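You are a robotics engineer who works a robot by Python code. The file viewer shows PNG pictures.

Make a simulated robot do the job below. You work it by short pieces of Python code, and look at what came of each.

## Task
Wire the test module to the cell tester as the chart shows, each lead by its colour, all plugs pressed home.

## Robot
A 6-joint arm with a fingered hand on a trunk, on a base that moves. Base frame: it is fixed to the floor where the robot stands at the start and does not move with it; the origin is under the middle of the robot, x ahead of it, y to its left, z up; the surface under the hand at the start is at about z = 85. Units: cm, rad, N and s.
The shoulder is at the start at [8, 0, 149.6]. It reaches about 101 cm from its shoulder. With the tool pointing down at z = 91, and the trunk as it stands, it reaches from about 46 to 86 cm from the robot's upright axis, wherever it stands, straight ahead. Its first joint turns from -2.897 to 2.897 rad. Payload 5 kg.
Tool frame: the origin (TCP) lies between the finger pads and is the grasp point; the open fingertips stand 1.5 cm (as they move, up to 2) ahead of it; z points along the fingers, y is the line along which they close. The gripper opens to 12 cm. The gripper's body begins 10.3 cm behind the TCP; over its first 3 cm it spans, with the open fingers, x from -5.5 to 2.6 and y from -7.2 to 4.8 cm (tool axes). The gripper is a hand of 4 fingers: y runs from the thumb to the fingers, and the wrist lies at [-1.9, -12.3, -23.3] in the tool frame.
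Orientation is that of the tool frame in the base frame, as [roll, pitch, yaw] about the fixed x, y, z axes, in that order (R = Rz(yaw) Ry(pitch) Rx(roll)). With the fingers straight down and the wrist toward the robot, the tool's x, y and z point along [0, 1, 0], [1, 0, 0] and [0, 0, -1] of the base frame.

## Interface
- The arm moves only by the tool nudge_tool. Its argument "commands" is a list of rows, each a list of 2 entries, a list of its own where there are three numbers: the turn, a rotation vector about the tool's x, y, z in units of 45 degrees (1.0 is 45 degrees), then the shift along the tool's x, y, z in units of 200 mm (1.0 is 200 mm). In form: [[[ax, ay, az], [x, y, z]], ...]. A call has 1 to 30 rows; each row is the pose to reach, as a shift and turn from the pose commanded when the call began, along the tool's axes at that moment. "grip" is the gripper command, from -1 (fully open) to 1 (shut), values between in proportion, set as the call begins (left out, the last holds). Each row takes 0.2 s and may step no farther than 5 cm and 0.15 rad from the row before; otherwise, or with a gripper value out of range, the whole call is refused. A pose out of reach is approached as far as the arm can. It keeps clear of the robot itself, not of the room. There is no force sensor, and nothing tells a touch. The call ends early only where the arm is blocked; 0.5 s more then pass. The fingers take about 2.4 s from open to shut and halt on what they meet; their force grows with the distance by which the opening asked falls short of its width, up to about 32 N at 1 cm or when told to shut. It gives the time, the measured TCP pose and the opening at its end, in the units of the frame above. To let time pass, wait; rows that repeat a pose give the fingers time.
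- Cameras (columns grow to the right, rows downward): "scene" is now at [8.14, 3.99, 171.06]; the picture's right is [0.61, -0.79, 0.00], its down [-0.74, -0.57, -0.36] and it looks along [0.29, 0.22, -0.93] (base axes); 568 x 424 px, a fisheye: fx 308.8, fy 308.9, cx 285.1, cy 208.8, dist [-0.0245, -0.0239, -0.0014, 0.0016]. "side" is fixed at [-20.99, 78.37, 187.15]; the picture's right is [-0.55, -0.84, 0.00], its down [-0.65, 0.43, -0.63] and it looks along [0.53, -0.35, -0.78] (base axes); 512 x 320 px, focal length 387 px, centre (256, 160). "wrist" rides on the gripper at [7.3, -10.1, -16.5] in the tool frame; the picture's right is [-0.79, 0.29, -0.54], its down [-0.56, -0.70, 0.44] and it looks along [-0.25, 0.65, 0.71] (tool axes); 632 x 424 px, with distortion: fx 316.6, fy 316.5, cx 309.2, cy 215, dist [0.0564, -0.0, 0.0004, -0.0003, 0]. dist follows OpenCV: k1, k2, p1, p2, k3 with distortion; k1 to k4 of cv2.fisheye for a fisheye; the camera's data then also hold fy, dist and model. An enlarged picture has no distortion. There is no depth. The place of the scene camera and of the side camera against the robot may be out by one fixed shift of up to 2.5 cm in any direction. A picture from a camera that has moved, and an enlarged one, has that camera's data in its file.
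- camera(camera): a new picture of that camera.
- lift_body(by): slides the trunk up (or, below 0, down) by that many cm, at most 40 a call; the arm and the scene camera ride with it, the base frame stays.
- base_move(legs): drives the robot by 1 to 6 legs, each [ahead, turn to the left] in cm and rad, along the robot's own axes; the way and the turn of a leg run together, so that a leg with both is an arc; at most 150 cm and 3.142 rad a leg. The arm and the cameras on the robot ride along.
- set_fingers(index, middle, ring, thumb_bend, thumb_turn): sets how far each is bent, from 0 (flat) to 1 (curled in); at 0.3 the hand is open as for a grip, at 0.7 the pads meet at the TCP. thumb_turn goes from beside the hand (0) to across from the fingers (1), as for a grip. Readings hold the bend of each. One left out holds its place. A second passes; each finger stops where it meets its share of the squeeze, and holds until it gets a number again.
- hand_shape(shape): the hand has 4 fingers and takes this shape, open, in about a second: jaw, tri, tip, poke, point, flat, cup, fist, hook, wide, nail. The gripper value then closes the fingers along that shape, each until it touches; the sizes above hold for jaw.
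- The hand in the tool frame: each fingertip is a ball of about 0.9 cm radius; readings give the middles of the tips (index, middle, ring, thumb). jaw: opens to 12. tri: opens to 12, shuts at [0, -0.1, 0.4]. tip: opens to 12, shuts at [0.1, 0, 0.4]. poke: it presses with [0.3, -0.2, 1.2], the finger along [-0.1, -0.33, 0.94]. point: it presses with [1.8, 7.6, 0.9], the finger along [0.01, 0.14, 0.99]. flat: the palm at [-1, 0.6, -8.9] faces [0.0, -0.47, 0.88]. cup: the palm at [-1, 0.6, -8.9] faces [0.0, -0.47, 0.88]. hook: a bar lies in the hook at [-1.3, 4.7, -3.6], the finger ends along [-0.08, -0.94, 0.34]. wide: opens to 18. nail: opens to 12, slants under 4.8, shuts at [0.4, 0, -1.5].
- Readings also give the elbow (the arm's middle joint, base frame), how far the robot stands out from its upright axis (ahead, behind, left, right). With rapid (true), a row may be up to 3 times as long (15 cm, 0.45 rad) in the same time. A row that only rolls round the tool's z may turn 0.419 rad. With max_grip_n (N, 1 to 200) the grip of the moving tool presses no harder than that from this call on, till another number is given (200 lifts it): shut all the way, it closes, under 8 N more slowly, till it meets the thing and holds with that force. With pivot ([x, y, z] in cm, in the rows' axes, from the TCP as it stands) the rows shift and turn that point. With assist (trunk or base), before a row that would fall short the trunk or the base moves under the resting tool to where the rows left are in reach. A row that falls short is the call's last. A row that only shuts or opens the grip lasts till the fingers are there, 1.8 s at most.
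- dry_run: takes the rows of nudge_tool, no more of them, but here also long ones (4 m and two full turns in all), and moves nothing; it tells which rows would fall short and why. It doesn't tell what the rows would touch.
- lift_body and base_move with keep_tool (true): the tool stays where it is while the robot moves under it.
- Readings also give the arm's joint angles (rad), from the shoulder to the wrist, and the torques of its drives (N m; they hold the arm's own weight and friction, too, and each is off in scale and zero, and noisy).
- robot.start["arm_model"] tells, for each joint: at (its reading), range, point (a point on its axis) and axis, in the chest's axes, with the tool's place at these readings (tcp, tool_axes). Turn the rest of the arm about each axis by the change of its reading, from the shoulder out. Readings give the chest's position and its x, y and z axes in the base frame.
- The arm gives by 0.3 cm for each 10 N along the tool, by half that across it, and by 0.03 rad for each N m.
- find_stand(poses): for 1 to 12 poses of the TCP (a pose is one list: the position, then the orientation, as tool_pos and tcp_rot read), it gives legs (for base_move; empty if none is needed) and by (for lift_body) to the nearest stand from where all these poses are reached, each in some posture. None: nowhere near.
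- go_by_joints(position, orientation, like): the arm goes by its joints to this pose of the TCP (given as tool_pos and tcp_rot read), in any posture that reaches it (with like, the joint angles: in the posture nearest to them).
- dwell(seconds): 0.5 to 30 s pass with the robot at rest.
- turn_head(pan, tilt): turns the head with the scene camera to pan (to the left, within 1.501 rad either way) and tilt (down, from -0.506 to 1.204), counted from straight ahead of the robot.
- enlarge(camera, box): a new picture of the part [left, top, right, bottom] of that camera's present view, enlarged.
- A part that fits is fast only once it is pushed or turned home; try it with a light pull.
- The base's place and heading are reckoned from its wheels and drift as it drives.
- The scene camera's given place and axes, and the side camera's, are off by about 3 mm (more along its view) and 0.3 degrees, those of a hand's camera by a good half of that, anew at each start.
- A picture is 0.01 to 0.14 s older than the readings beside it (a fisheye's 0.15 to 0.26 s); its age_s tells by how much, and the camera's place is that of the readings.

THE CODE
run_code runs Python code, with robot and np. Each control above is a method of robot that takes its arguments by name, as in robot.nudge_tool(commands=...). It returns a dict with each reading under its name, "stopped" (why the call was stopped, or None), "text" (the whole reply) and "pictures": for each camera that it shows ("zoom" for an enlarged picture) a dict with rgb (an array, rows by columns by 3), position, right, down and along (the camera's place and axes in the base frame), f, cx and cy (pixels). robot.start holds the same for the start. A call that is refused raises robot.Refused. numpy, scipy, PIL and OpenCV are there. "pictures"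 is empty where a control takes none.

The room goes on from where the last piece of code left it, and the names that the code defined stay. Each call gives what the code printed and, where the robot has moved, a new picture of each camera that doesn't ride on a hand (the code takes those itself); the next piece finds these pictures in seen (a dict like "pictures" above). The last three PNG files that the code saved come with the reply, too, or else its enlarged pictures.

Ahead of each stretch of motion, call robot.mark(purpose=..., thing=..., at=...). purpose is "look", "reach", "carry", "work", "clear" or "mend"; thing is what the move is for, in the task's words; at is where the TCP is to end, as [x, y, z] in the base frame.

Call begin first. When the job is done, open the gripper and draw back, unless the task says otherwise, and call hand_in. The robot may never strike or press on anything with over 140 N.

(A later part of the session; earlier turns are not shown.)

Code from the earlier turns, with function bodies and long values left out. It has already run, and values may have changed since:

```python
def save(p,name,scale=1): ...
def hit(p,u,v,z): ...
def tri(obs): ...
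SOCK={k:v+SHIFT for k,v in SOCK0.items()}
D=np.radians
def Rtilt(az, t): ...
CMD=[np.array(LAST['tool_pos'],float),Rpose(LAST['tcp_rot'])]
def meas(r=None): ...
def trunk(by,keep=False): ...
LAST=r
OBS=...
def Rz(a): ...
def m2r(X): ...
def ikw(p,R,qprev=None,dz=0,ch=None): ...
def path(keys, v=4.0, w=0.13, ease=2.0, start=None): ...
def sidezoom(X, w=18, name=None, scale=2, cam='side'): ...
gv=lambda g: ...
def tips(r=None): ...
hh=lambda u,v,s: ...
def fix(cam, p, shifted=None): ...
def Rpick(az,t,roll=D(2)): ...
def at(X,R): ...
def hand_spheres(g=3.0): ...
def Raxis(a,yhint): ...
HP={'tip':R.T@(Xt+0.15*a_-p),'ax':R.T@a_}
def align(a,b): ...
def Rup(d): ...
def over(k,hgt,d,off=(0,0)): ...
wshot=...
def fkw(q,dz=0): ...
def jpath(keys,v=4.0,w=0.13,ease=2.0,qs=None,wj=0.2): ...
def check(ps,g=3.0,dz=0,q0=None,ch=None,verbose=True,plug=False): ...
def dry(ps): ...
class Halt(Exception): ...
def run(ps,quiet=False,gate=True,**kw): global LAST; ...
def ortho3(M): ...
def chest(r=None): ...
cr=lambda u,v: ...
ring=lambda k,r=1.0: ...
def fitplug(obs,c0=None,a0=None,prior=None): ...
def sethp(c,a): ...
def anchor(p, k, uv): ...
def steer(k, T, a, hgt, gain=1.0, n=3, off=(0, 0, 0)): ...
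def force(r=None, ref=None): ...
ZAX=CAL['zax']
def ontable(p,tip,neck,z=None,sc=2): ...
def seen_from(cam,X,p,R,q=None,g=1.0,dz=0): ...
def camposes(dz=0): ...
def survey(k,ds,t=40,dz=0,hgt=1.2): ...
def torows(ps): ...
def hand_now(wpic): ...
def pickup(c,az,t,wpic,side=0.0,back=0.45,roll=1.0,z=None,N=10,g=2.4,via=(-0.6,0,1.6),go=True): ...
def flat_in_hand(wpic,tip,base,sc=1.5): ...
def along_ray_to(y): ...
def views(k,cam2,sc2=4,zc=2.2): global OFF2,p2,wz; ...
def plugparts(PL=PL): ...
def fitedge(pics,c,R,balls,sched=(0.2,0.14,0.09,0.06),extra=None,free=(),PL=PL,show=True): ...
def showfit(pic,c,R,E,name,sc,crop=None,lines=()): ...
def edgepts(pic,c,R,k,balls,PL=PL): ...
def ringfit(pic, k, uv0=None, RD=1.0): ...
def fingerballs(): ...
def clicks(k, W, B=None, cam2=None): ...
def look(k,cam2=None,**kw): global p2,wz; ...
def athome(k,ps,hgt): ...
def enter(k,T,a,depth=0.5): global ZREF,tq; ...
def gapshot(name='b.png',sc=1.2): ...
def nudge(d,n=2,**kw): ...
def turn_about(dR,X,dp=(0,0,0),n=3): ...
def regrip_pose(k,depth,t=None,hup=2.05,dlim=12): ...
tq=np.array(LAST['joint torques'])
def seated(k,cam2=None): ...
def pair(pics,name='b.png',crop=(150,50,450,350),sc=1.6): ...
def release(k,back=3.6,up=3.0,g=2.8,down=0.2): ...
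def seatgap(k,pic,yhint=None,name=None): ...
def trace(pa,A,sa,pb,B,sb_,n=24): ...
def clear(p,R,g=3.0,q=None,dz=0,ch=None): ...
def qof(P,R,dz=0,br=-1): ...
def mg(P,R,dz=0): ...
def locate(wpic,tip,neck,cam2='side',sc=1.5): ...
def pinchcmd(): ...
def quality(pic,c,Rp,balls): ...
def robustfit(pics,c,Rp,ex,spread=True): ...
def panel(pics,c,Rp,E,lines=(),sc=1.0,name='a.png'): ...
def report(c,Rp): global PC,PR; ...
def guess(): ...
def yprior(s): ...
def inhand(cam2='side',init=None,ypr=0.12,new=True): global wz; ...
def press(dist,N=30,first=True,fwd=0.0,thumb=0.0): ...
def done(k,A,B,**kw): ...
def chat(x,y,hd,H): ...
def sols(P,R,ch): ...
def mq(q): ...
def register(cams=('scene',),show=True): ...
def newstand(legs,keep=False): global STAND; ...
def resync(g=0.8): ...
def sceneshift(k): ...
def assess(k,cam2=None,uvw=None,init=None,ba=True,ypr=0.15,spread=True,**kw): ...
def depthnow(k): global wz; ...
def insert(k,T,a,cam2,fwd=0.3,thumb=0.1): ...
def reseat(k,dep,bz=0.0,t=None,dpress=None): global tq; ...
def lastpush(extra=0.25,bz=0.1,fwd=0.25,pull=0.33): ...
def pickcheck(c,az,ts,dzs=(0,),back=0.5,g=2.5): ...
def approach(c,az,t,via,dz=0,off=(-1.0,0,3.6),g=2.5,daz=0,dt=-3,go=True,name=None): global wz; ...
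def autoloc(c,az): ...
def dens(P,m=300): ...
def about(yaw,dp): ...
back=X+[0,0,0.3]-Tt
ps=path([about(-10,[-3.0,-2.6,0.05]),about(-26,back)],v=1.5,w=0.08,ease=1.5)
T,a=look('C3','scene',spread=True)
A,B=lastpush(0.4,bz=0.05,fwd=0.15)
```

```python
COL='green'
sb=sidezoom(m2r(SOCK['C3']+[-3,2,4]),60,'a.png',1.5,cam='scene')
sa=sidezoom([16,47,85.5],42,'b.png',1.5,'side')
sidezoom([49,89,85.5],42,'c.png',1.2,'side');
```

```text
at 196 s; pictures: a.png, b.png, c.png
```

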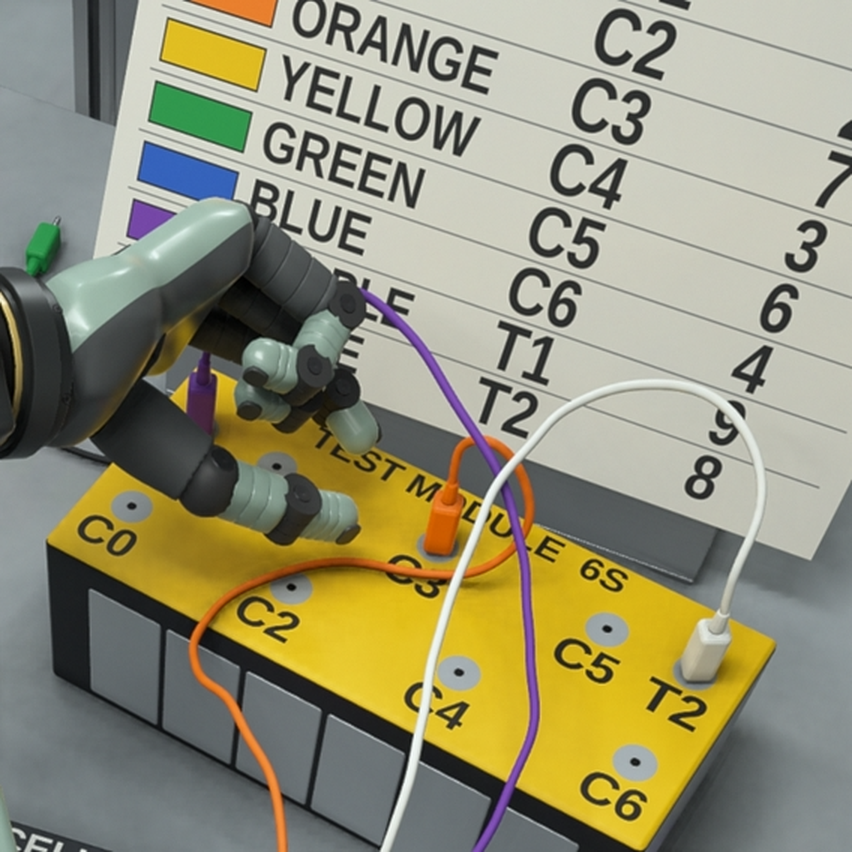

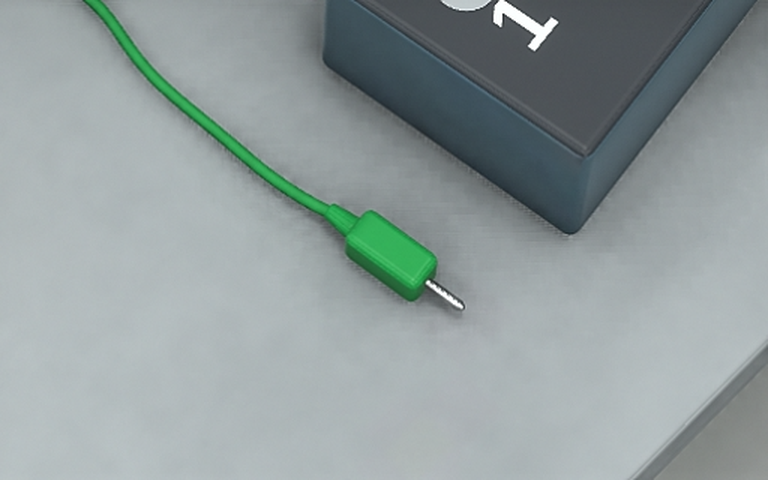

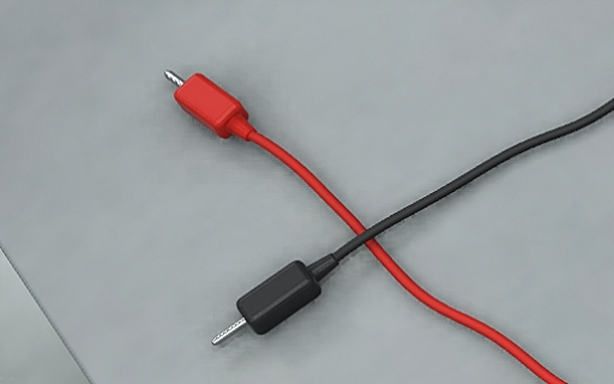

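```python
c,az=ontable(fix('side',sa),(465,308),(329,209),sc=1.5)
pickcheck(c,az,[25,30,35,40],dzs=(0,5,10,15,20),g=2.1)
for X,a_,t_ in [((8,43,100),198,30),((6,42,112),198,20),((6,42,118),195,10),((8,40,118),180,0),((8,38,118),170,-15),((14,32,112),150,-35)]:
    P,R=at(X,Rtilt(D(a_),D(t_)));print(X,a_,t_,[(dz,round(float(mg(P,R,dz)),2)) for dz in (0,8,14,20,24)])
survey('6',[-60,-52,-45],t=35,dz=14);survey('6',[-60,-52,-45],t=35,dz=22)
```

```text
centre [15.69 46.56 85.58] az -161.7 len 5.21
t 25 [(0, 0.14), (5, 0.23), (10, 0.32), (15, 0.43), (20, 0.55)] {'tester': (-1.3, 'thumb1')}
t 30 [(0, 0.12), (5, 0.21), (10, 0.3), (15, 0.41), (20, 0.47)] {'tester': (-1.3, 'thumb1')}
t 35 [(0, 0.11), (5, 0.19), (10, 0.29), (15, 0.4), (20, 0.18)] {'module': (3.6, 'wrist1'), 'tester': (-1.2, 'thumb1')}
t 40 [(0, 0.1), (5, 0.18), (10, 0.28), (15, 0.37), (20, -9.0)] {'module': (1.9, 'wrist1'), 'tester': (-1.5, 'thumb1')}
(8, 43, 100) 198 30 [(0, -0.13), (8, -0.02), (14, 0.08), (20, 0.19), (24, 0.26)]
(6, 42, 112) 198 20 [(0, -0.31), (8, -0.22), (14, -0.12), (20, -0.01), (24, 0.07)]
(6, 42, 118) 195 10 [(0, -0.44), (8, -0.34), (14, -0.23), (20, -0.1), (24, -0.01)]
(8, 40, 118) 180 0 [(0, -0.59), (8, -0.42), (14, -0.26), (20, -0.07), (24, 0.06)]
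(8, 38, 118) 170 -15 [(0, -0.69), (8, -0.47), (14, -0.26), (20, -0.03), (24, 0.07)]
(14, 32, 112) 150 -35 [(0, -0.28), (8, -0.1), (14, 0.05), (20, 0.13), (24, 0.21)]
-60 q [-1.19 -0.01  0.    1.88 -1.1  -1.65  0.11] m 0.36 elbow 9.2 side tip/neck -2.2 -0.7 scene -0.1 1.0 {'plugs': (1.9, 'thumb0/7')}
-52 q [-1.19 -0.09  0.    1.96 -1.06 -1.53  0.04] m 0.47 elbow 8.1 side tip/neck -1.3 -0.9 scene -0.3 1.0 {'plugs': (1.8, 'thumb0/7')}
-45 q [-1.19 -0.15  0.    2.02 -1.01 -1.42 -0.02] m 0.55 elbow 7.1 side tip/neck -1.3 -0.9 scene -0.3 1.0 {'plugs': (1.6, 'thumb0/7')}
-60 q [-1.19 -0.02  0.    1.65 -1.09 -1.54  0.32] m 0.47 elbow 9.1 side tip/neck -2.2 -0.7 scene -0.2 1.0 {'plugs': (1.9, 'thumb0/7')}
-52 q [-1.19 -0.1   0.    1.73 -1.08 -1.42  0.25] m 0.59 elbow 7.9 side tip/neck -1.3 -0.9 scene -0.4 1.0 {'plugs': (1.8, 'thumb0/7')}
-45 q [-1.19 -0.17  0.    1.8  -1.06 -1.3   0.19] m 0.70 elbow 6.9 side tip/neck -1.3 -0.9 scene -0.5 1.0 {'plugs': (1.6, 'thumb0/7')}
at 196 s; pictures: none, as the robot has not moved
```

```python
for g in (2.1,4,6,8):
    S,lab=hand_spheres(g);print(g,[(l,s.round(1).tolist()) for l,s in zip(lab,S) if l.startswith('thumb')])
print(OBS['tester'])
wb=robot.camera(camera='wrist')['pictures']['wrist'];save(wb,'a.png',1.5)
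```

```text
2.1 [('thumb0', [0.0, -2.0, 0.4, 0.9]), ('thumb0', [0.0, -2.3, -0.5, 1.0]), ('thumb0', [0.1, -2.7, -1.3, 1.1]), ('thumb0', [0.1, -3.0, -2.1, 1.2]), ('thumb1', [0.1, -3.0, -2.1, 1.2]), ('thumb1', [0.1, -3.4, -3.2, 1.2]), ('thumb1', [0.2, -3.8, -4.3, 1.3]), ('thumb1', [0.2, -4.1, -5.4, 1.4]), ('thumb2', [0.2, -4.1, -5.4, 1.4]), ('thumb2', [0.1, -4.1, -7.1, 1.8]), ('thumb2', [0.1, -4.0, -8.8, 2.1]), ('thumb2', [0.0, -4.0, -10.5, 2.5])]
4 [('thumb0', [0.0, -2.9, 0.4, 0.9]), ('thumb0', [0.0, -3.3, -0.5, 1.0]), ('thumb0', [0.1, -3.6, -1.3, 1.1]), ('thumb0', [0.1, -4.0, -2.1, 1.2]), ('thumb1', [0.1, -4.0, -2.1, 1.2]), ('thumb1', [0.1, -4.2, -3.2, 1.2]), ('thumb1', [0.2, -4.5, -4.3, 1.3]), ('thumb1', [0.2, -4.7, -5.4, 1.4]), ('thumb2', [0.2, -4.7, -5.4, 1.4]), ('thumb2', [0.1, -4.5, -7.1, 1.8]), ('thumb2', [0.1, -4.2, -8.8, 2.1]), ('thumb2', [0.0, -4.0, -10.5, 2.5])]
6 [('thumb0', [0.0, -3.9, 0.4, 0.9]), ('thumb0', [0.0, -4.3, -0.5, 1.0]), ('thumb0', [0.1, -4.6, -1.3, 1.1]), ('thumb0', [0.1, -5.0, -2.1, 1.2]), ('thumb1', [0.1, -5.0, -2.1, 1.2]), ('thumb1', [0.1, -5.1, -3.2, 1.2]), ('thumb1', [0.2, -5.2, -4.3, 1.3]), ('thumb1', [0.2, -5.3, -5.4, 1.4]), ('thumb2', [0.2, -5.3, -5.4, 1.4]), ('thumb2', [0.1, -4.9, -7.1, 1.8]), ('thumb2', [0.1, -4.4, -8.8, 2.1]), ('thumb2', [0.0, -4.0, -10.5, 2.5])]
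8 [('thumb0', [0.0, -4.9, 0.4, 0.9]), ('thumb0', [0.0, -5.3, -0.5, 1.0]), ('thumb0', [0.1, -5.6, -1.3, 1.1]), ('thumb0', [0.1, -6.0, -2.1, 1.2]), ('thumb1', [0.1, -6.0, -2.1, 1.2]), ('thumb1', [0.1, -6.0, -3.2, 1.2]), ('thumb1', [0.2, -5.9, -4.3, 1.3]), ('thumb1', [0.2, -5.9, -5.4, 1.4]), ('thumb2', [0.2, -5.9, -5.4, 1.4]), ('thumb2', [0.1, -5.3, -7.1, 1.8]), ('thumb2', [0.1, -4.6, -8.8, 2.1]), ('thumb2', [0.0, -4.0, -10.5, 2.5])]
(array([23.09, 27.26, 87.77]), array([[ 0.95, -0.32,  0.  ],
       [ 0.32,  0.95,  0.  ],
       [ 0.  ,  0.  ,  1.  ]]), array([ 4.92, 16.96,  2.91]))
at 196 s; pictures: a.png
```

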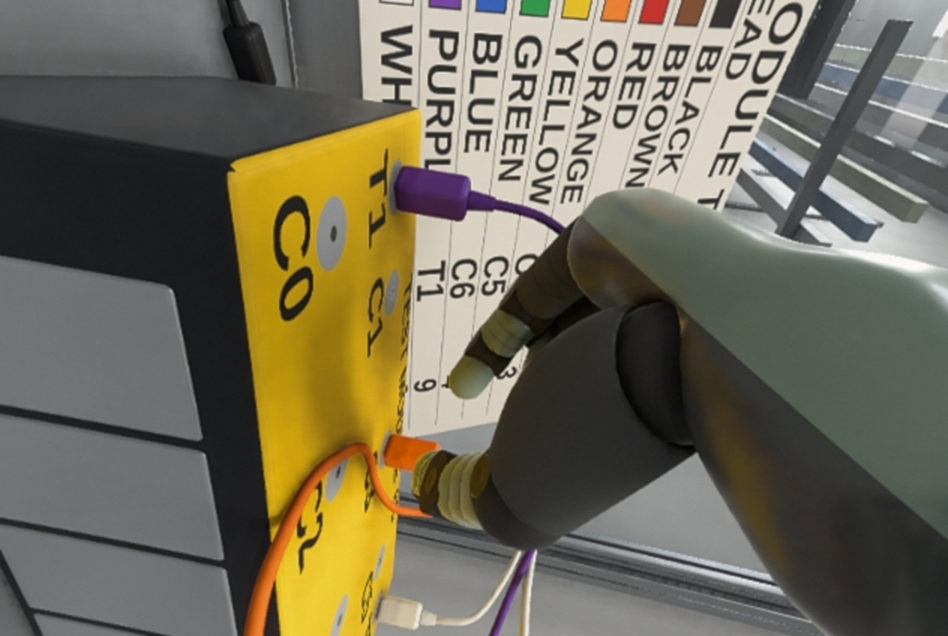

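```python
az=az%(2*np.pi);a_=np.array([np.cos(az),np.sin(az),0]);l_=np.array([-a_[1],a_[0],0])
def thumbpose(daz,t,g,roll=2,gapl=1.85,back=0.4,z=86.35):
    R=Rpick(az+D(daz),D(t),D(roll));X=c-back*a_+gapl*l_;X[2]=z
    return X-R@np.array([0,-g/2-0.9,0.35]),R
for daz in (0,12,20,28):
  for t in (30,38):
    for g in (3,5,7):
        P,R=thumbpose(daz,t,g,roll=0);cl=clear(P,R,g)
        print(daz,t,g,'tester %.2f %s'%cl['tester'],'module %.1f'%cl['module'][0],'table %.2f'%cl['table'][0],[(dz,round(float(mg(P,R,dz)),2)) for dz in (12,16,20)])
for X,a2,t_ in [((9,54,100),190,30),((8,54,112),188,15),((8,54,116),185,10),((12,45,114),170,-10),((18,34,108),145,-35)]:
    P,R=at(X,Rtilt(D(a2),D(t_)));print(X,a2,t_,[(dz,round(float(mg(P,R,dz)),2)) for dz in (8,12,16,20,24)])
```

```text
0 30 3 tester -0.94 thumb1 module 5.9 table 0.48 [(12, 0.34), (16, 0.43), (20, 0.48)]
0 30 5 tester -0.67 thumb1 module 6.1 table 0.48 [(12, 0.36), (16, 0.45), (20, 0.44)]
0 30 7 tester -0.41 thumb1 module 6.3 table 0.48 [(12, 0.38), (16, 0.47), (20, 0.39)]
0 38 3 tester -1.07 thumb1 module 3.2 table 0.50 [(12, 0.32), (16, 0.4), (20, -9.0)]
0 38 5 tester -0.83 thumb1 module 3.4 table 0.50 [(12, 0.34), (16, 0.36), (20, -9.0)]
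0 38 7 tester -0.47 thumb1 module 3.6 table 0.50 [(12, 0.37), (16, 0.3), (20, -9.0)]
12 30 3 tester -0.45 thumb1 module 5.9 table 0.48 [(12, 0.26), (16, 0.37), (20, 0.08)]
12 30 5 tester -0.19 thumb1 module 6.3 table 0.48 [(12, 0.28), (16, 0.39), (20, -9.0)]
12 30 7 tester 0.07 thumb1 module 6.8 table 0.48 [(12, 0.3), (16, 0.41), (20, -9.0)]
12 38 3 tester -0.52 thumb1 module 3.7 table 0.50 [(12, 0.28), (16, -9.0), (20, -9.0)]
12 38 5 tester -0.15 thumb1 module 4.3 table 0.50 [(12, 0.3), (16, -9.0), (20, -9.0)]
12 38 7 tester 0.15 thumb0 module 4.7 table 0.50 [(12, 0.29), (16, -9.0), (20, -9.0)]
20 30 3 tester -0.10 thumb1 module 6.5 table 0.48 [(12, 0.23), (16, 0.29), (20, -9.0)]
20 30 5 tester 0.16 thumb1 module 7.1 table 0.48 [(12, 0.24), (16, 0.27), (20, -9.0)]
20 30 7 tester 0.29 thumb0 module 7.6 table 0.48 [(12, 0.26), (16, 0.24), (20, -9.0)]
20 38 3 tester -0.02 thumb1 module 4.9 table 0.50 [(12, -9.0), (16, -9.0), (20, -9.0)]
20 38 5 tester 0.34 thumb1 module 5.5 table 0.50 [(12, -9.0), (16, -9.0), (20, -9.0)]
20 38 7 tester 0.38 thumb0 module 6.1 table 0.50 [(12, -9.0), (16, -9.0), (20, -9.0)]
28 30 3 tester 0.28 thumb1 module 7.6 table 0.48 [(12, 0.2), (16, -9.0), (20, -9.0)]
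28 30 5 tester 0.49 thumb0 module 8.1 table 0.48 [(12, 0.22), (16, -9.0), (20, -9.0)]
28 30 7 tester 0.49 thumb0 module 8.7 table 0.48 [(12, 0.23), (16, -9.0), (20, -9.0)]
28 38 3 tester 0.51 thumb1 module 6.5 table 0.50 [(12, -9.0), (16, -9.0), (20, -9.0)]
28 38 5 tester 0.63 thumb0 module 7.1 table 0.50 [(12, -9.0), (16, -9.0), (20, -9.0)]
28 38 7 tester 0.63 thumb0 module 7.8 table 0.50 [(12, -9.0), (16, -9.0), (20, -9.0)]
(9, 54, 100) 190 30 [(8, 0.2), (12, 0.27), (16, 0.35), (20, 0.42), (24, 0.5)]
(8, 54, 112) 188 15 [(8, -0.01), (12, 0.06), (16, 0.14), (20, 0.22), (24, 0.31)]
(8, 54, 116) 185 10 [(8, -0.09), (12, -0.01), (16, 0.07), (20, 0.15), (24, 0.24)]
(12, 45, 114) 170 -10 [(8, -0.19), (12, -0.08), (16, 0.05), (20, 0.17), (24, 0.29)]
(18, 34, 108) 145 -35 [(8, 0.05), (12, 0.15), (16, 0.24), (20, 0.26), (24, 0.24)]
at 196 s; pictures: none, as the robot has not moved
```

```python
P,R=thumbpose(20,28,6,roll=0,gapl=1.75)
hov=(P+[0,0,3.0],R)
via=[at([37,37,102.5],Rtilt(D(128),D(-48))),at([25,48,99],Rtilt(D(180),D(0)))]
c_,C_=chest();ch=(c_+[0,0,16],C_)
q0=ikw(CMD[0],CMD[1],np.array(LAST['joint angles']),0,ch)
ps=path(via+[hov],v=4.5,w=0.14);m,q=check(ps,6,q0=q0,ch=ch)
print(clear(*hov,6))
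```

```text
20 rows; margin (0.27, 5.0, 17.0) elbow x 15.4 max dq 0.19 q end [-0.86  0.65  0.    0.8   0.74 -1.73 -1.19] {'module': (2.8, 'thumb0', 0), 'tester': (0.6, 'thumb0', 19), 'table': (3.5, 'index0', 19), 'plugs': (2.0, 'index2/T1', 0), 'cord': (-0.3, 'ring1/purple', 0)}
{'module': (np.float64(10.307295075130956), 'wrist1'), 'tester': (np.float64(0.5993858099758222), 'thumb0'), 'chart': (np.float64(25.34788798364312), 'wrist1'), 'table': (np.float64(3.4749569282008594), 'index0'), 'plugs': (np.float64(13.152934590730514), 'wrist1/T1'), 'cord': (np.float64(13.084090619589002), 'wrist1/purple')}
at 196 s; pictures: none, as the robot has not moved
```

```python
robot.mark(purpose='reach',thing='green lead, near plug',at=(c+[0,0,1]).tolist())
trunk(16,keep=True);resync(1.0)
hov=(P+[0,0,3.2]-0.5*l_,R)
ps=path(via+[hov],v=4.5,w=0.14);m,q=check(ps,6)
run(ps,grip=gv(6));resync()
wz=sidezoom((c+meas()[0])/2,130,'b.png',1.3,cam='wrist')
c,az=autoloc(c,az);print(tips()[[0,3]])
```

```text
t 198.8 stopped None pos [45.86, 30.94, 98.29] rot [2.946, 1.012, 1.826] gap 3.23 q [-0.904, 0.415, 0.0, 1.248, -1.178, -1.36, 0.251] chest [-15.54, -0.32, 146.98] base [-15.75, -0.46, 0.01]
20 rows; margin (0.27, 5.0, 17.0) elbow x 15.4 max dq 0.18 q end [-0.87  0.66  0.    0.8   0.74 -1.73 -1.18] {'module': (2.9, 'thumb0', 0), 'tester': (1.1, 'thumb0', 18), 'table': (3.7, 'index0', 19), 'plugs': (2.1, 'index2/T1', 0), 'cord': (-0.3, 'ring1/purple', 0)}
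t 203.4 pos [13.98, 48.7, 90.08] err [-0.2   0.04  0.22] rot err [0.002, 0.005, 0.001] gap 5.9 tips [0.04, 3.95, 0.41] [0.07, -4.02, 0.31]
plug at [16.03 46.25 85.58] az 194.3 q 15 moved [ 0.33 -0.31  0.  ]
[[11.35 51.66 89.76]
 [16.31 45.42 89.82]]
at 203 s; pictures: scene, side, b.png, a.png
```

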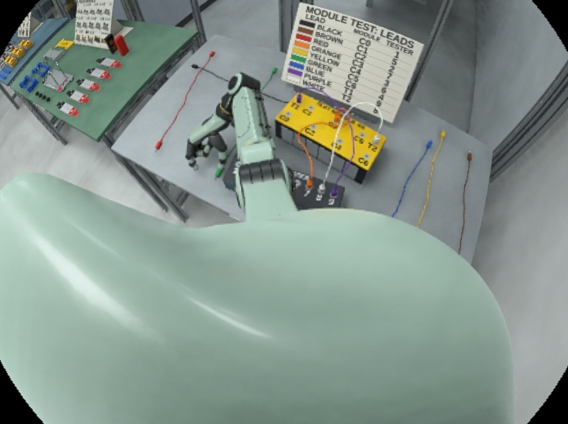

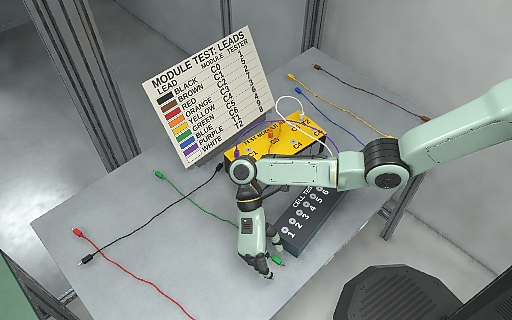

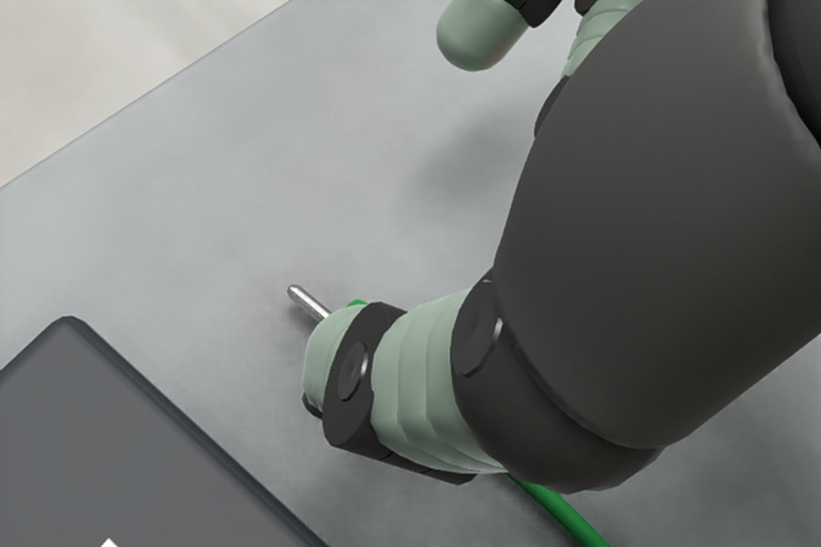

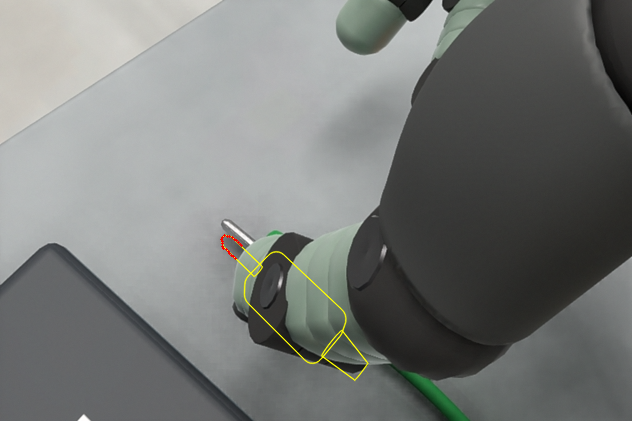

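```python
w=fix('wrist',wz);az=D(198.3);a_=np.array([np.cos(az),np.sin(az),0]);l_=np.array([-a_[1],a_[0],0])
Tp=hit(w,*hh(290,287,1.3),ZAX);c=Tp-2.8*a_;print('plug centre',c,'side said',[15.69,46.56])
e1=hit(w,*hh(76,318,1.3),90.71);e2=hit(w,*hh(318,545,1.3),90.71);print(e1,e2,(e1-c)@l_,(e2-c)@l_)
print('thumb',(tips()[3]-c)@l_,(tips()[3]-c)@a_)
sidezoom([16,46,88],42,'a.png',1.5,'scene');
```

```text
plug centre [15.54 46.68 85.58] side said [15.69, 46.56]
[13.43 41.54 90.71] [18.51 43.19 90.71] 4.223575145403989 4.249084716320136
thumb 1.442958118381565 -0.33609012090488194
at 203 s; pictures: a.png
```

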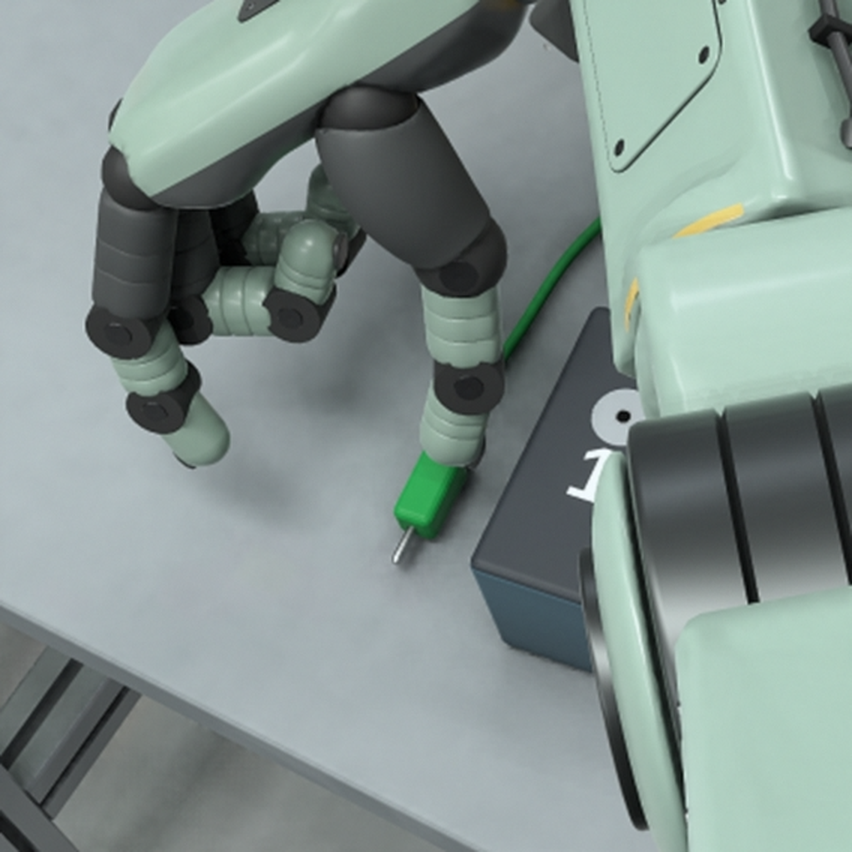

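```python
b=(meas()[0]-CMD[0])*0.8
P,R=thumbpose(20,28,6.15,roll=0,gapl=1.75,back=0.8,z=86.42)
ps=path([(P+[0,0,1.5]-b,R),(P-b,R)],v=1.5,w=0.1);check(ps,6);run(ps);print(tips()[[0,3]])
P2,R2=thumbpose(-2,32,2.65,roll=1,gapl=-0.75,back=0.8,z=86.42)
ps=path([(P2-b,R2)],v=0.8,w=0.09);check(ps,2.6);run(ps,grip=gv(2.6));print(tips()[[0,3]])
wz=wshot('b.png',1.0)
sidezoom([15,49,86],42,'c.png',1.2,'side');
```

```text
5 rows; margin (0.28, 5.0, 0.0) elbow x 26.1 max dq 0.07 q end [-0.86  0.71  0.    0.6   0.73 -1.63 -1.28] {'tester': (0.6, 'thumb1', 4), 'table': (0.5, 'index0', 4)}
t 204.7 pos [14.49, 48.51, 86.68] err [-0.05  0.02 -0.01] rot err [0.001, 0.005, -0.002] gap 5.9 tips [0.04, 3.95, 0.41] [0.07, -4.02, 0.31]
[[11.87 51.47 86.35]
 [16.81 45.22 86.42]]
7 rows; margin (0.38, 5.0, 0.0) elbow x 25.6 max dq 0.06 q end [-0.8   0.57  0.    0.83  0.84 -1.52 -0.96] {'module': (5.5, 'wrist1', 6), 'tester': (1.3, 'thumb1', 6), 'table': (0.5, 'index0', 0)}
t 207.3 pos [15.64, 49.77, 86.65] err [-0.01 -0.05 -0.07] rot err [-0.002, 0.002, -0.002] gap 2.42 tips [0.05, 2.18, 0.49] [0.0, -2.41, 0.38]
[[14.74 51.79 86.3 ]
 [16.12 47.4  86.29]]
at 207 s; pictures: scene, side, b.png, c.png
```

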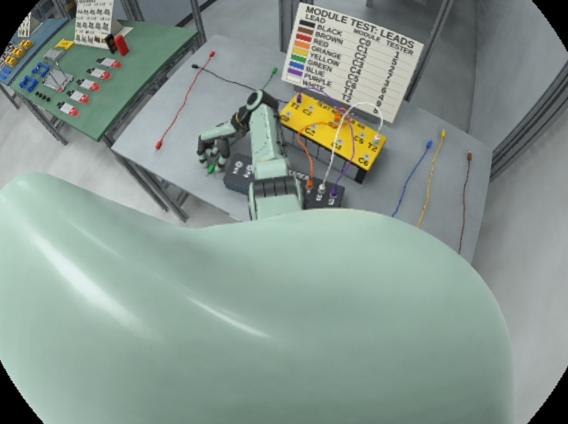

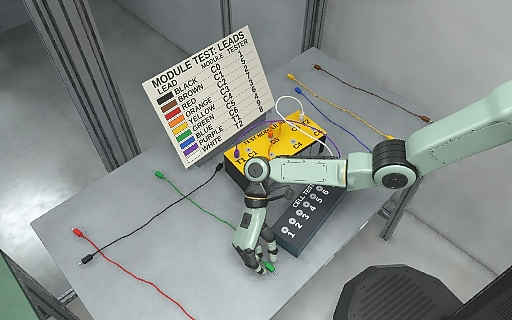

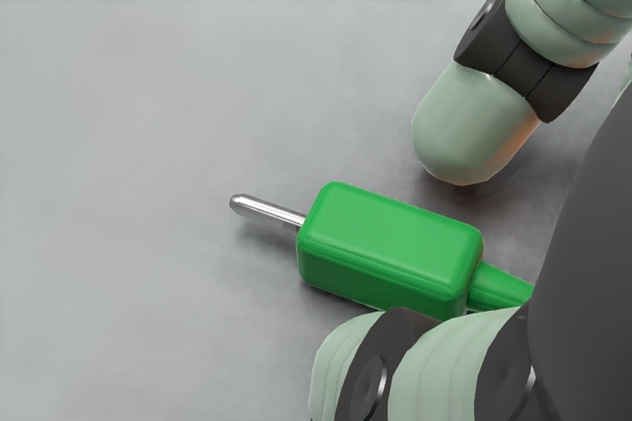

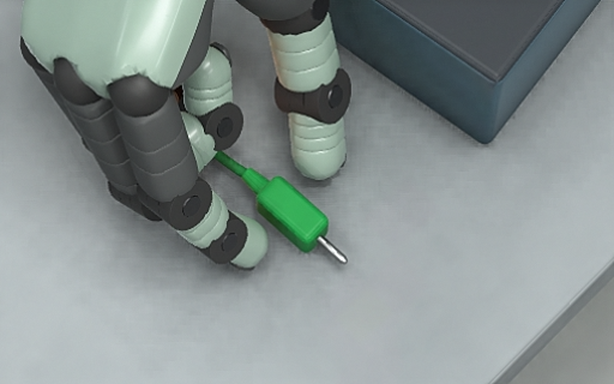

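```python
c,az=locate(wz,(230,202),(530,296),cam2=None,sc=1.0)
c,az=autoloc(c,az%(2*np.pi))
a_=np.array([np.cos(az),np.sin(az),0]);G=c-0.55*a_;G[2]=86.12
b=(hand_now(wz)[0]-CMD[0])*0.8
ps=path([at(G-b,Rpick(az,D(37),D(1.5)))],v=1.5,w=0.1,ease=1);check(ps,2.5)
run(ps);print(tips()[[0,3]],G);run([(CMD[0],CMD[1])],grip=1,max_grip_n=10)
t=D(37);HP['ax']=np.array([np.cos(t),0,np.sin(t)]);HP['tip']=np.array([0.15,-0.05,0.42])+0.55*np.array([-np.sin(t),0,np.cos(t)])+3.3*HP['ax'];HP.pop('y',None)
inhand(None)
```

```text
centre [14.56 49.51 85.58] az -165.1 len 5.02
wrist fit [14.65 49.46 85.57] az -169.5 114
plug at [14.65 49.46 85.57] az 190.6 q 95 moved [-0.  0.  0.]
3 rows; margin (0.5, 5.0, 0.0) elbow x 25.7 max dq 0.03 q end [-0.77  0.56  0.    0.8   0.9  -1.49 -0.9 ] {'module': (3.9, 'wrist1', 2), 'tester': (0.8, 'thumb2', 2), 'table': (0.4, 'thumb0', 2)}
t 208.1 pos [15.69, 49.62, 86.6] err [ 0.18 -0.06  0.09] rot err [-0.004, -0.007, 0.005] gap 2.42 tips [0.05, 2.18, 0.49] [0.08, -2.16, 0.27]
[[14.95 51.71 86.28]
 [15.88 47.46 86.38]] [15.19 49.56 86.12]
t 209.6 pos [15.64, 49.64, 86.53] err [ 0.13 -0.04  0.02] rot err [-0.004, -0.005, 0.006] gap 1.06 tips [0.2, 1.11, 0.49] [0.18, -1.54, 0.26]
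edge fit: n [71] inliers 0.97 sd tip [0.09 0.09 0.17]
centre [14.31 49.59 84.87] elev -0.2
t_eff 36.9 skew -2.1 pinch in plug [-0.93 -0.57 -1.43] tip [2.3  0.07 3.8 ]
at 210 s; pictures: scene, side, a.png
```

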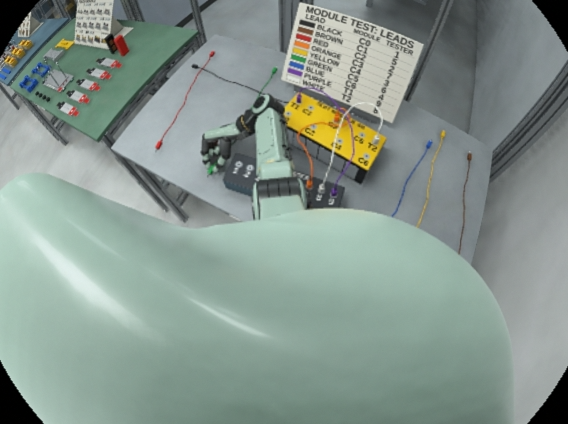

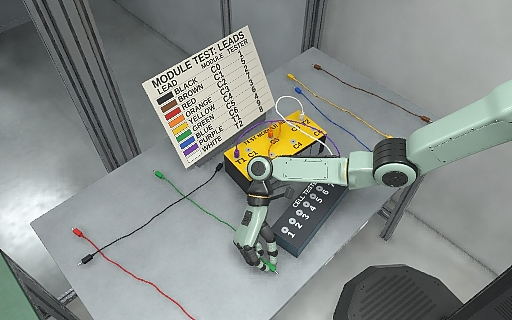

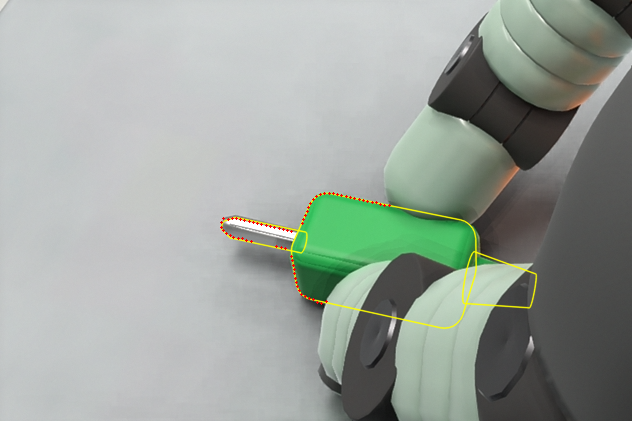

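```python
along_ray_to(-0.36)
P0=pinchcmd()
keys=[at(P0+[-0.3,0.4,4.5],Rpick(az,D(37),D(1.5))),at([13,53,104],Rtilt(D(188),D(33))),at([9,55,114],Rtilt(D(185),D(20)))]
ps=path(keys,v=3.5,w=0.13);m,q=check(ps,1.0,plug=True)
if m>0.03:
    robot.mark(purpose='carry',thing='green lead, drawn out from under the black cord on the way to tester socket 6',at=keys[-1][0].tolist())
    run(ps,max_grip_n=16,grip=1)
    sidezoom([46,57,86],50,'a.png',1.5,'side');
```

```text
tip [ 2.55 -0.46  2.76]
11 rows; margin (0.14, 5.0, 10.0) elbow x 21.3 max dq 0.12 q end [-1.    0.56  0.    1.78  0.65 -1.87 -0.18] {'module': (4.6, 'wrist1', 0), 'tester': (1.5, 'thumb1', 0), 'table': (1.2, 'index0', 0), 'pin': (0.9, 'table', 0)}
t 212.3 pos [8.99, 55.19, 114.23] err [-0.18  0.13 -0.15] rot err [0.003, -0.003, -0.003] gap 0.93 tips [0.28, 1.21, 0.53] [0.18, -1.54, 0.26]
at 213 s; pictures: scene, side, a.png
```

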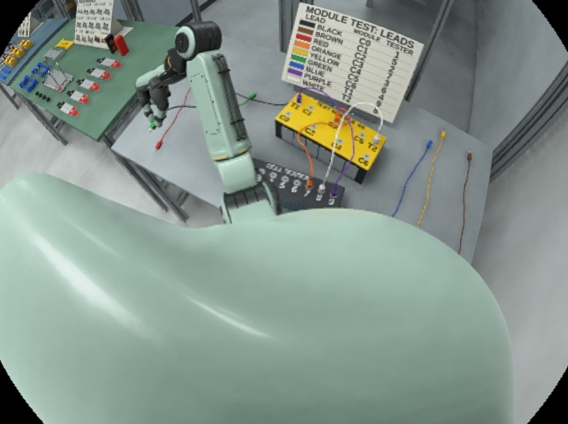

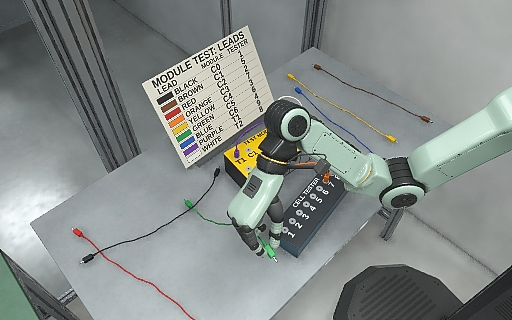

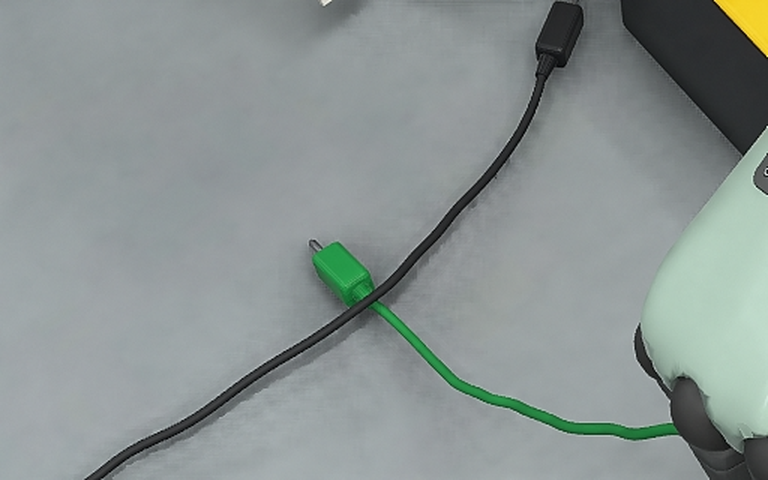

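```python
for X,a2,t_ in [((6,57,120),182,10),((5,58,120),175,15),((7,58,122),175,10),((4,60,119),175,15),((7,56,123),170,15)]:
    P,R=at(X,Rtilt(D(a2),D(t_)));q=qof(P,R);print(X,a2,t_,round(float(mg(P,R)),2),q.round(2))
```

```text
(6, 57, 120) 182 10 0.03 [-1.15  0.64  0.    1.92  0.43 -1.97 -0.1 ]
(5, 58, 120) 175 15 0.07 [-1.16  0.63  0.    1.92  0.42 -1.93  0.05]
(7, 58, 122) 175 10 0.02 [-1.16  0.68  0.    1.92  0.36 -1.98 -0.01]
(4, 60, 119) 175 15 0.13 [-1.19  0.63  0.    1.86  0.4  -1.88  0.05]
(7, 56, 123) 170 15 -0.01 [-1.12  0.66  0.    2.    0.41 -2.02  0.12]
at 213 s; pictures: none, as the robot has not moved
```

```python
keys=[at([3.5,59,119.5],Rtilt(D(175),D(14)))]
ps=path(keys,v=3.0,w=0.13);m,q=check(ps,1.0,plug=True)
if m>0.03:
    run(ps)
    sidezoom([43,58,86],50,'a.png',1.5,'side');sidezoom([40,58,88],50,'b.png',1.2,'scene');
```

```text
5 rows; margin (0.09, 5.0, 4.0) elbow x 17.7 max dq 0.09 q end [-1.2   0.63  0.    1.91  0.38 -1.91  0.05] {}
t 214.4 pos [3.47, 59.19, 119.65] err [-0.16  0.15 -0.25] rot err [0.002, -0.005, -0.003] gap 0.88 tips [0.28, 1.21, 0.53] [0.13, -1.57, 0.32]
at 215 s; pictures: scene, side, a.png, b.png
```

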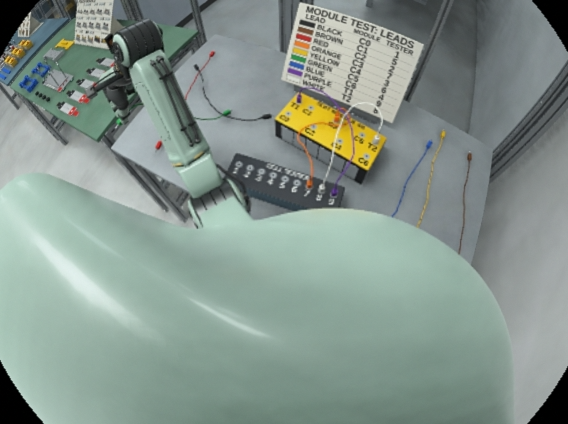

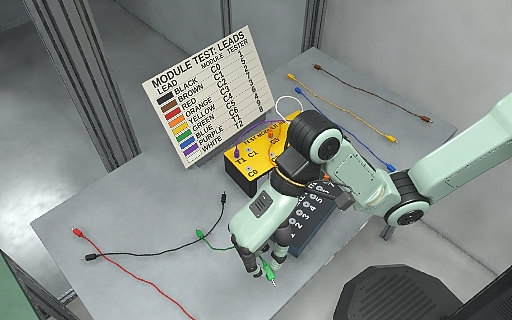

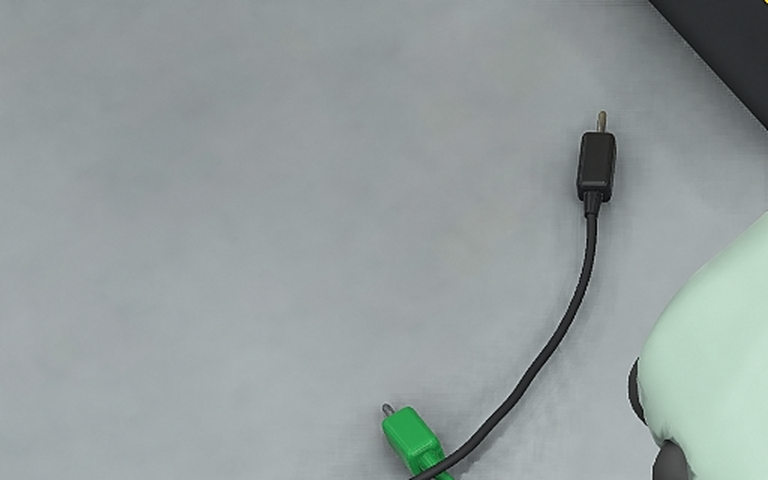

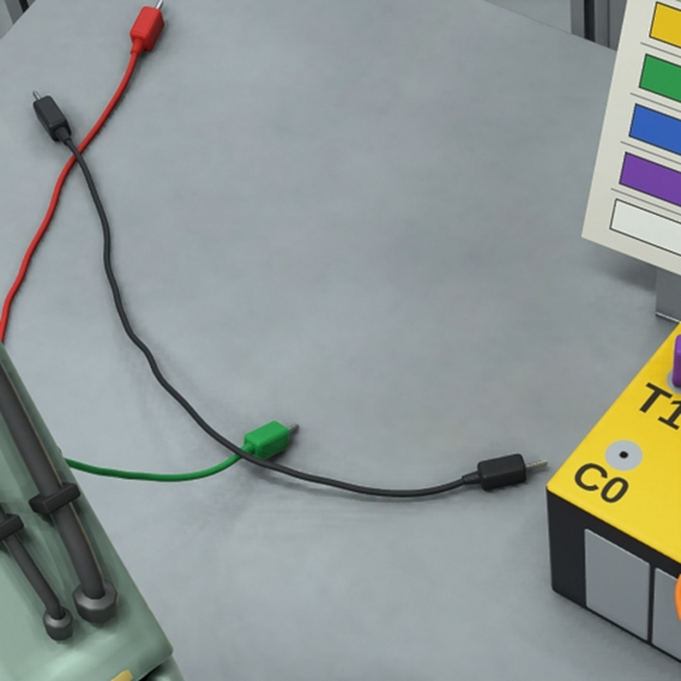

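```python
for X in [(22,52,123),(26,55,124),(30,52,124),(30,58,126),(20,58,126)]:
    for dz in (0,9):
        print(X,dz,[(a2,t_,round(float(mg(*at(X,Rtilt(D(a2),D(t_))),dz)),2)) for a2 in (170,150,130) for t_ in (10,-20,-50)])
```

```text
(22, 52, 123) 0 [(170, 10, -0.0), (170, -20, 0.04), (170, -50, 0.35), (150, 10, 0.0), (150, -20, 0.03), (150, -50, 0.26), (130, 10, -0.01), (130, -20, -0.01), (130, -50, 0.13)]
(22, 52, 123) 9 [(170, 10, 0.17), (170, -20, 0.26), (170, -50, 0.38), (150, 10, 0.21), (150, -20, 0.22), (150, -50, 0.36), (130, 10, 0.2), (130, -20, 0.14), (130, -50, 0.21)]
(26, 55, 124) 0 [(170, 10, 0.07), (170, -20, 0.12), (170, -50, 0.41), (150, 10, 0.08), (150, -20, 0.11), (150, -50, 0.33), (130, 10, 0.07), (130, -20, 0.06), (130, -50, 0.19)]
(26, 55, 124) 9 [(170, 10, 0.23), (170, -20, 0.31), (170, -50, 0.45), (150, 10, 0.26), (150, -20, 0.28), (150, -50, 0.43), (130, 10, 0.26), (130, -20, 0.21), (130, -50, 0.29)]
(30, 52, 124) 0 [(170, 10, 0.06), (170, -20, 0.11), (170, -50, 0.41), (150, 10, 0.08), (150, -20, 0.11), (150, -50, 0.34), (130, 10, 0.06), (130, -20, 0.07), (130, -50, 0.22)]
(30, 52, 124) 9 [(170, 10, 0.21), (170, -20, 0.31), (170, -50, 0.5), (150, 10, 0.25), (150, -20, 0.29), (150, -50, 0.49), (130, 10, 0.26), (130, -20, 0.23), (130, -50, 0.32)]
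(30, 58, 126) 0 [(170, 10, 0.14), (170, -20, 0.19), (170, -50, 0.46), (150, 10, 0.15), (150, -20, 0.18), (150, -50, 0.38), (130, 10, 0.14), (130, -20, 0.14), (130, -50, 0.26)]
(30, 58, 126) 9 [(170, 10, 0.28), (170, -20, 0.36), (170, -50, 0.53), (150, 10, 0.31), (150, -20, 0.34), (150, -50, 0.51), (130, 10, 0.31), (130, -20, 0.27), (130, -50, 0.35)]
(20, 58, 126) 0 [(170, 10, 0.04), (170, -20, 0.08), (170, -50, 0.35), (150, 10, 0.04), (150, -20, 0.06), (150, -50, 0.26), (130, 10, 0.01), (130, -20, 0.01), (130, -50, 0.13)]
(20, 58, 126) 9 [(170, 10, 0.2), (170, -20, 0.26), (170, -50, 0.37), (150, 10, 0.22), (150, -20, 0.22), (150, -50, 0.35), (130, 10, 0.2), (130, -20, 0.15), (130, -50, 0.21)]
at 215 s; pictures: none, as the robot has not moved
```

```python
keys=[at([13,59,121.5],Rtilt(D(174),D(-22))),at([22,56,126],Rtilt(D(168),D(-50)))]
ps=path(keys,v=3.5,w=0.13);m,q=check(ps,1.0,plug=True)
if m>0.02:
    run(ps)
    sidezoom([35,58,90],60,'a.png',1.3,'side');sidezoom([35,58,88],50,'b.png',1.2,'scene');
```

```text
11 rows; margin (0.07, 5.0, 2.0) elbow x 13.9 max dq 0.12 q end [-1.35  0.63  0.    1.94 -0.66 -1.67 -0.7 ] {}
t 217.2 pos [21.67, 55.72, 126.07] err [-0.04 -0.39 -0.22] rot err [-0.002, -0.006, -0.001] gap 0.82 tips [0.28, 1.21, 0.53] [0.21, -1.56, 0.27]
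at 218 s; pictures: scene, side, a.png, b.png
```

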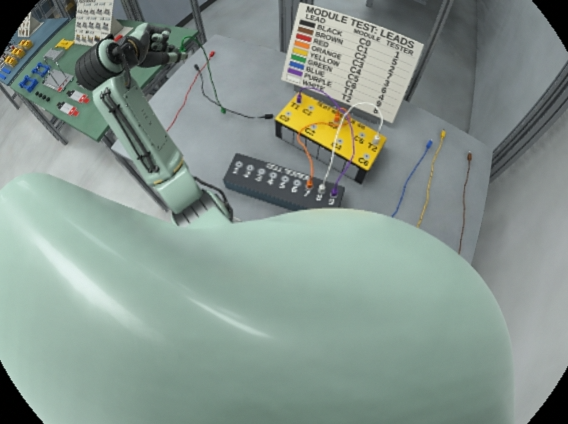

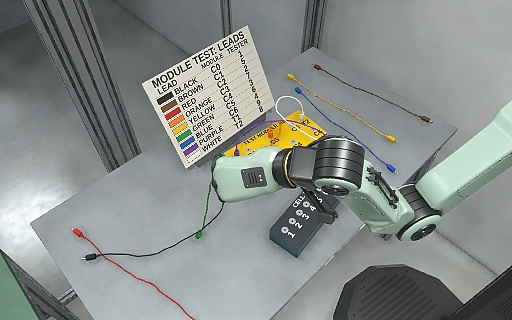

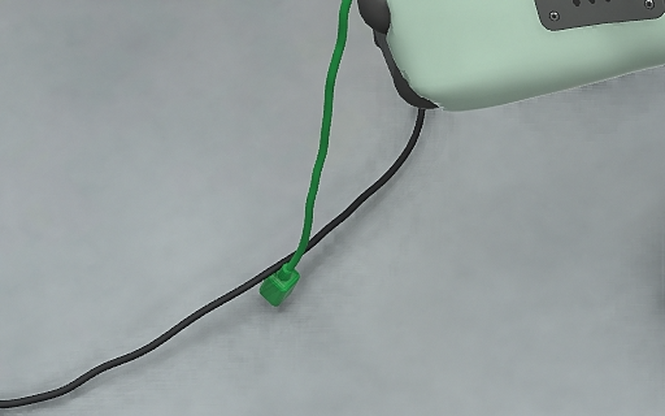

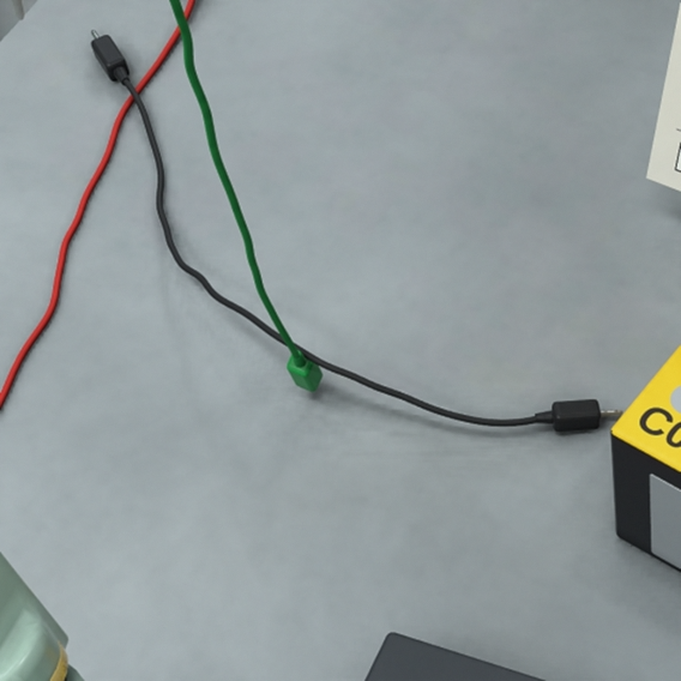

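```python
sa=sidezoom([35,58,90],60,None,1.3,'side');sb=sidezoom([35,58,88],50,None,1.2,'scene')
fa,fb=fix('side',sa),fix('scene',sb)
print('neck',tri([(fa,*hh(290,268,1.3)),(fb,*hh(297,352,1.2))]))
print('black',[hit(fb,*hh(*uv,1.2),85.1).round(1).tolist() for uv in [(130,90),(160,200),(200,275),(270,330),(330,370),(420,408),(500,423),(545,417),(622,413)]])
inhand('scene')
```

```text
neck (array([33.1 , 61.14, 89.88]), array([0.1, 0.1]))
black [[44.0, 87.3, 85.1], [38.7, 79.3, 85.1], [36.0, 73.3, 85.1], [35.6, 67.0, 85.1], [35.6, 62.2, 85.1], [36.9, 56.2, 85.1], [39.0, 51.8, 85.1], [40.9, 50.0, 85.1], [44.0, 46.6, 85.1]]
edge fit: n [42, 58] inliers 0.85 sd tip [0.03 0.02 0.01]
centre [ 21.84  55.1  125.1 ] elev -66.8
t_eff 20.4 skew -13.2 pinch in plug [-0.53  0.2  -0.38] tip [ 3.11 -1.21  1.8 ]
at 219 s; pictures: a.png
```

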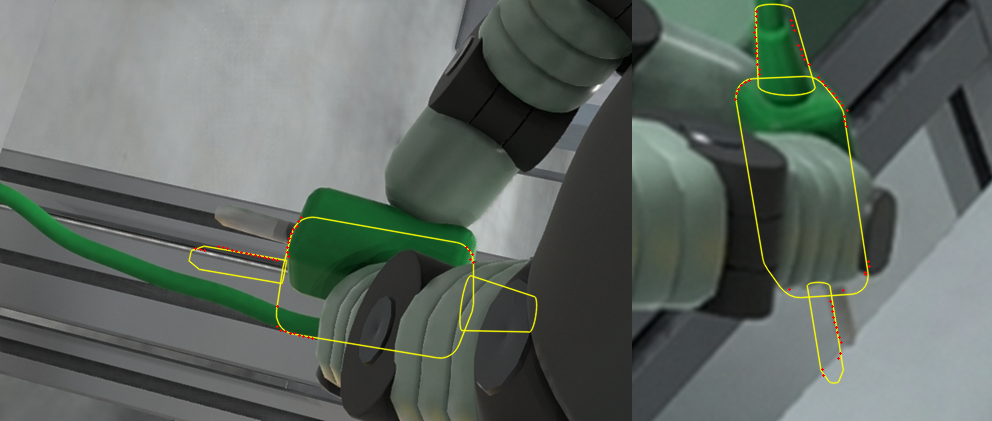

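```python
HP['tip']=np.array([2.62,-0.46,2.7]);HP['ax']=np.array([np.cos(D(35)),-0.03,np.sin(D(35))]);HP['ax']/=np.linalg.norm(HP['ax']);HP.pop('y',None)
end=over('6',1.5,D(-52))
keys=[at([18,54,125.5],Rtilt(D(166),D(-52))),at([19,41,115],Rtilt(D(150),D(-54))),(end[0]+[-1,2.5,5.0],Rz(D(4))@end[1]),end]
ps=path(keys,v=3.5,w=0.13);m,q=check(ps,1.0,plug=True)
if m>0.02:
    robot.mark(purpose='carry',thing='green plug to tester socket 6',at=end[0].tolist())
    run(ps);resync();T,a=look('6','scene')
```

```text
16 rows; margin (0.29, 5.0, 2.0) elbow x 7.8 max dq 0.08 q end [-1.2  -0.11  0.    1.92 -1.08 -1.49  0.11] {'tester': (4.1, 'index0', 15), 'plugs': (2.0, 'thumb0/7', 15), 'pin': (1.5, 'tester', 15)}
t 222.4 pos [25.6, 24.74, 95.91] err [ 0.01 -0.04 -0.01] rot err [-0.005, -0.001, 0.002] gap 0.9 tips [0.28, 1.21, 0.53] [0.2, -1.58, 0.37]
anchor wrist [0.06 0.1  0.05] score 30 | scene [0.19 0.02 0.  ] from 1 rings
edge fit: n [80, 44] inliers 0.95 sd tip [0.03 0.01 0.01]
t_eff 32.8 skew 0.1 pinch in plug [-0.6  -0.18 -0.55] tip [2.8  0.01 2.75]
tip - socket [0.35 0.28 1.33] tilt deg [0.1 2.5]
at 222 s; pictures: scene, side, a.png
```

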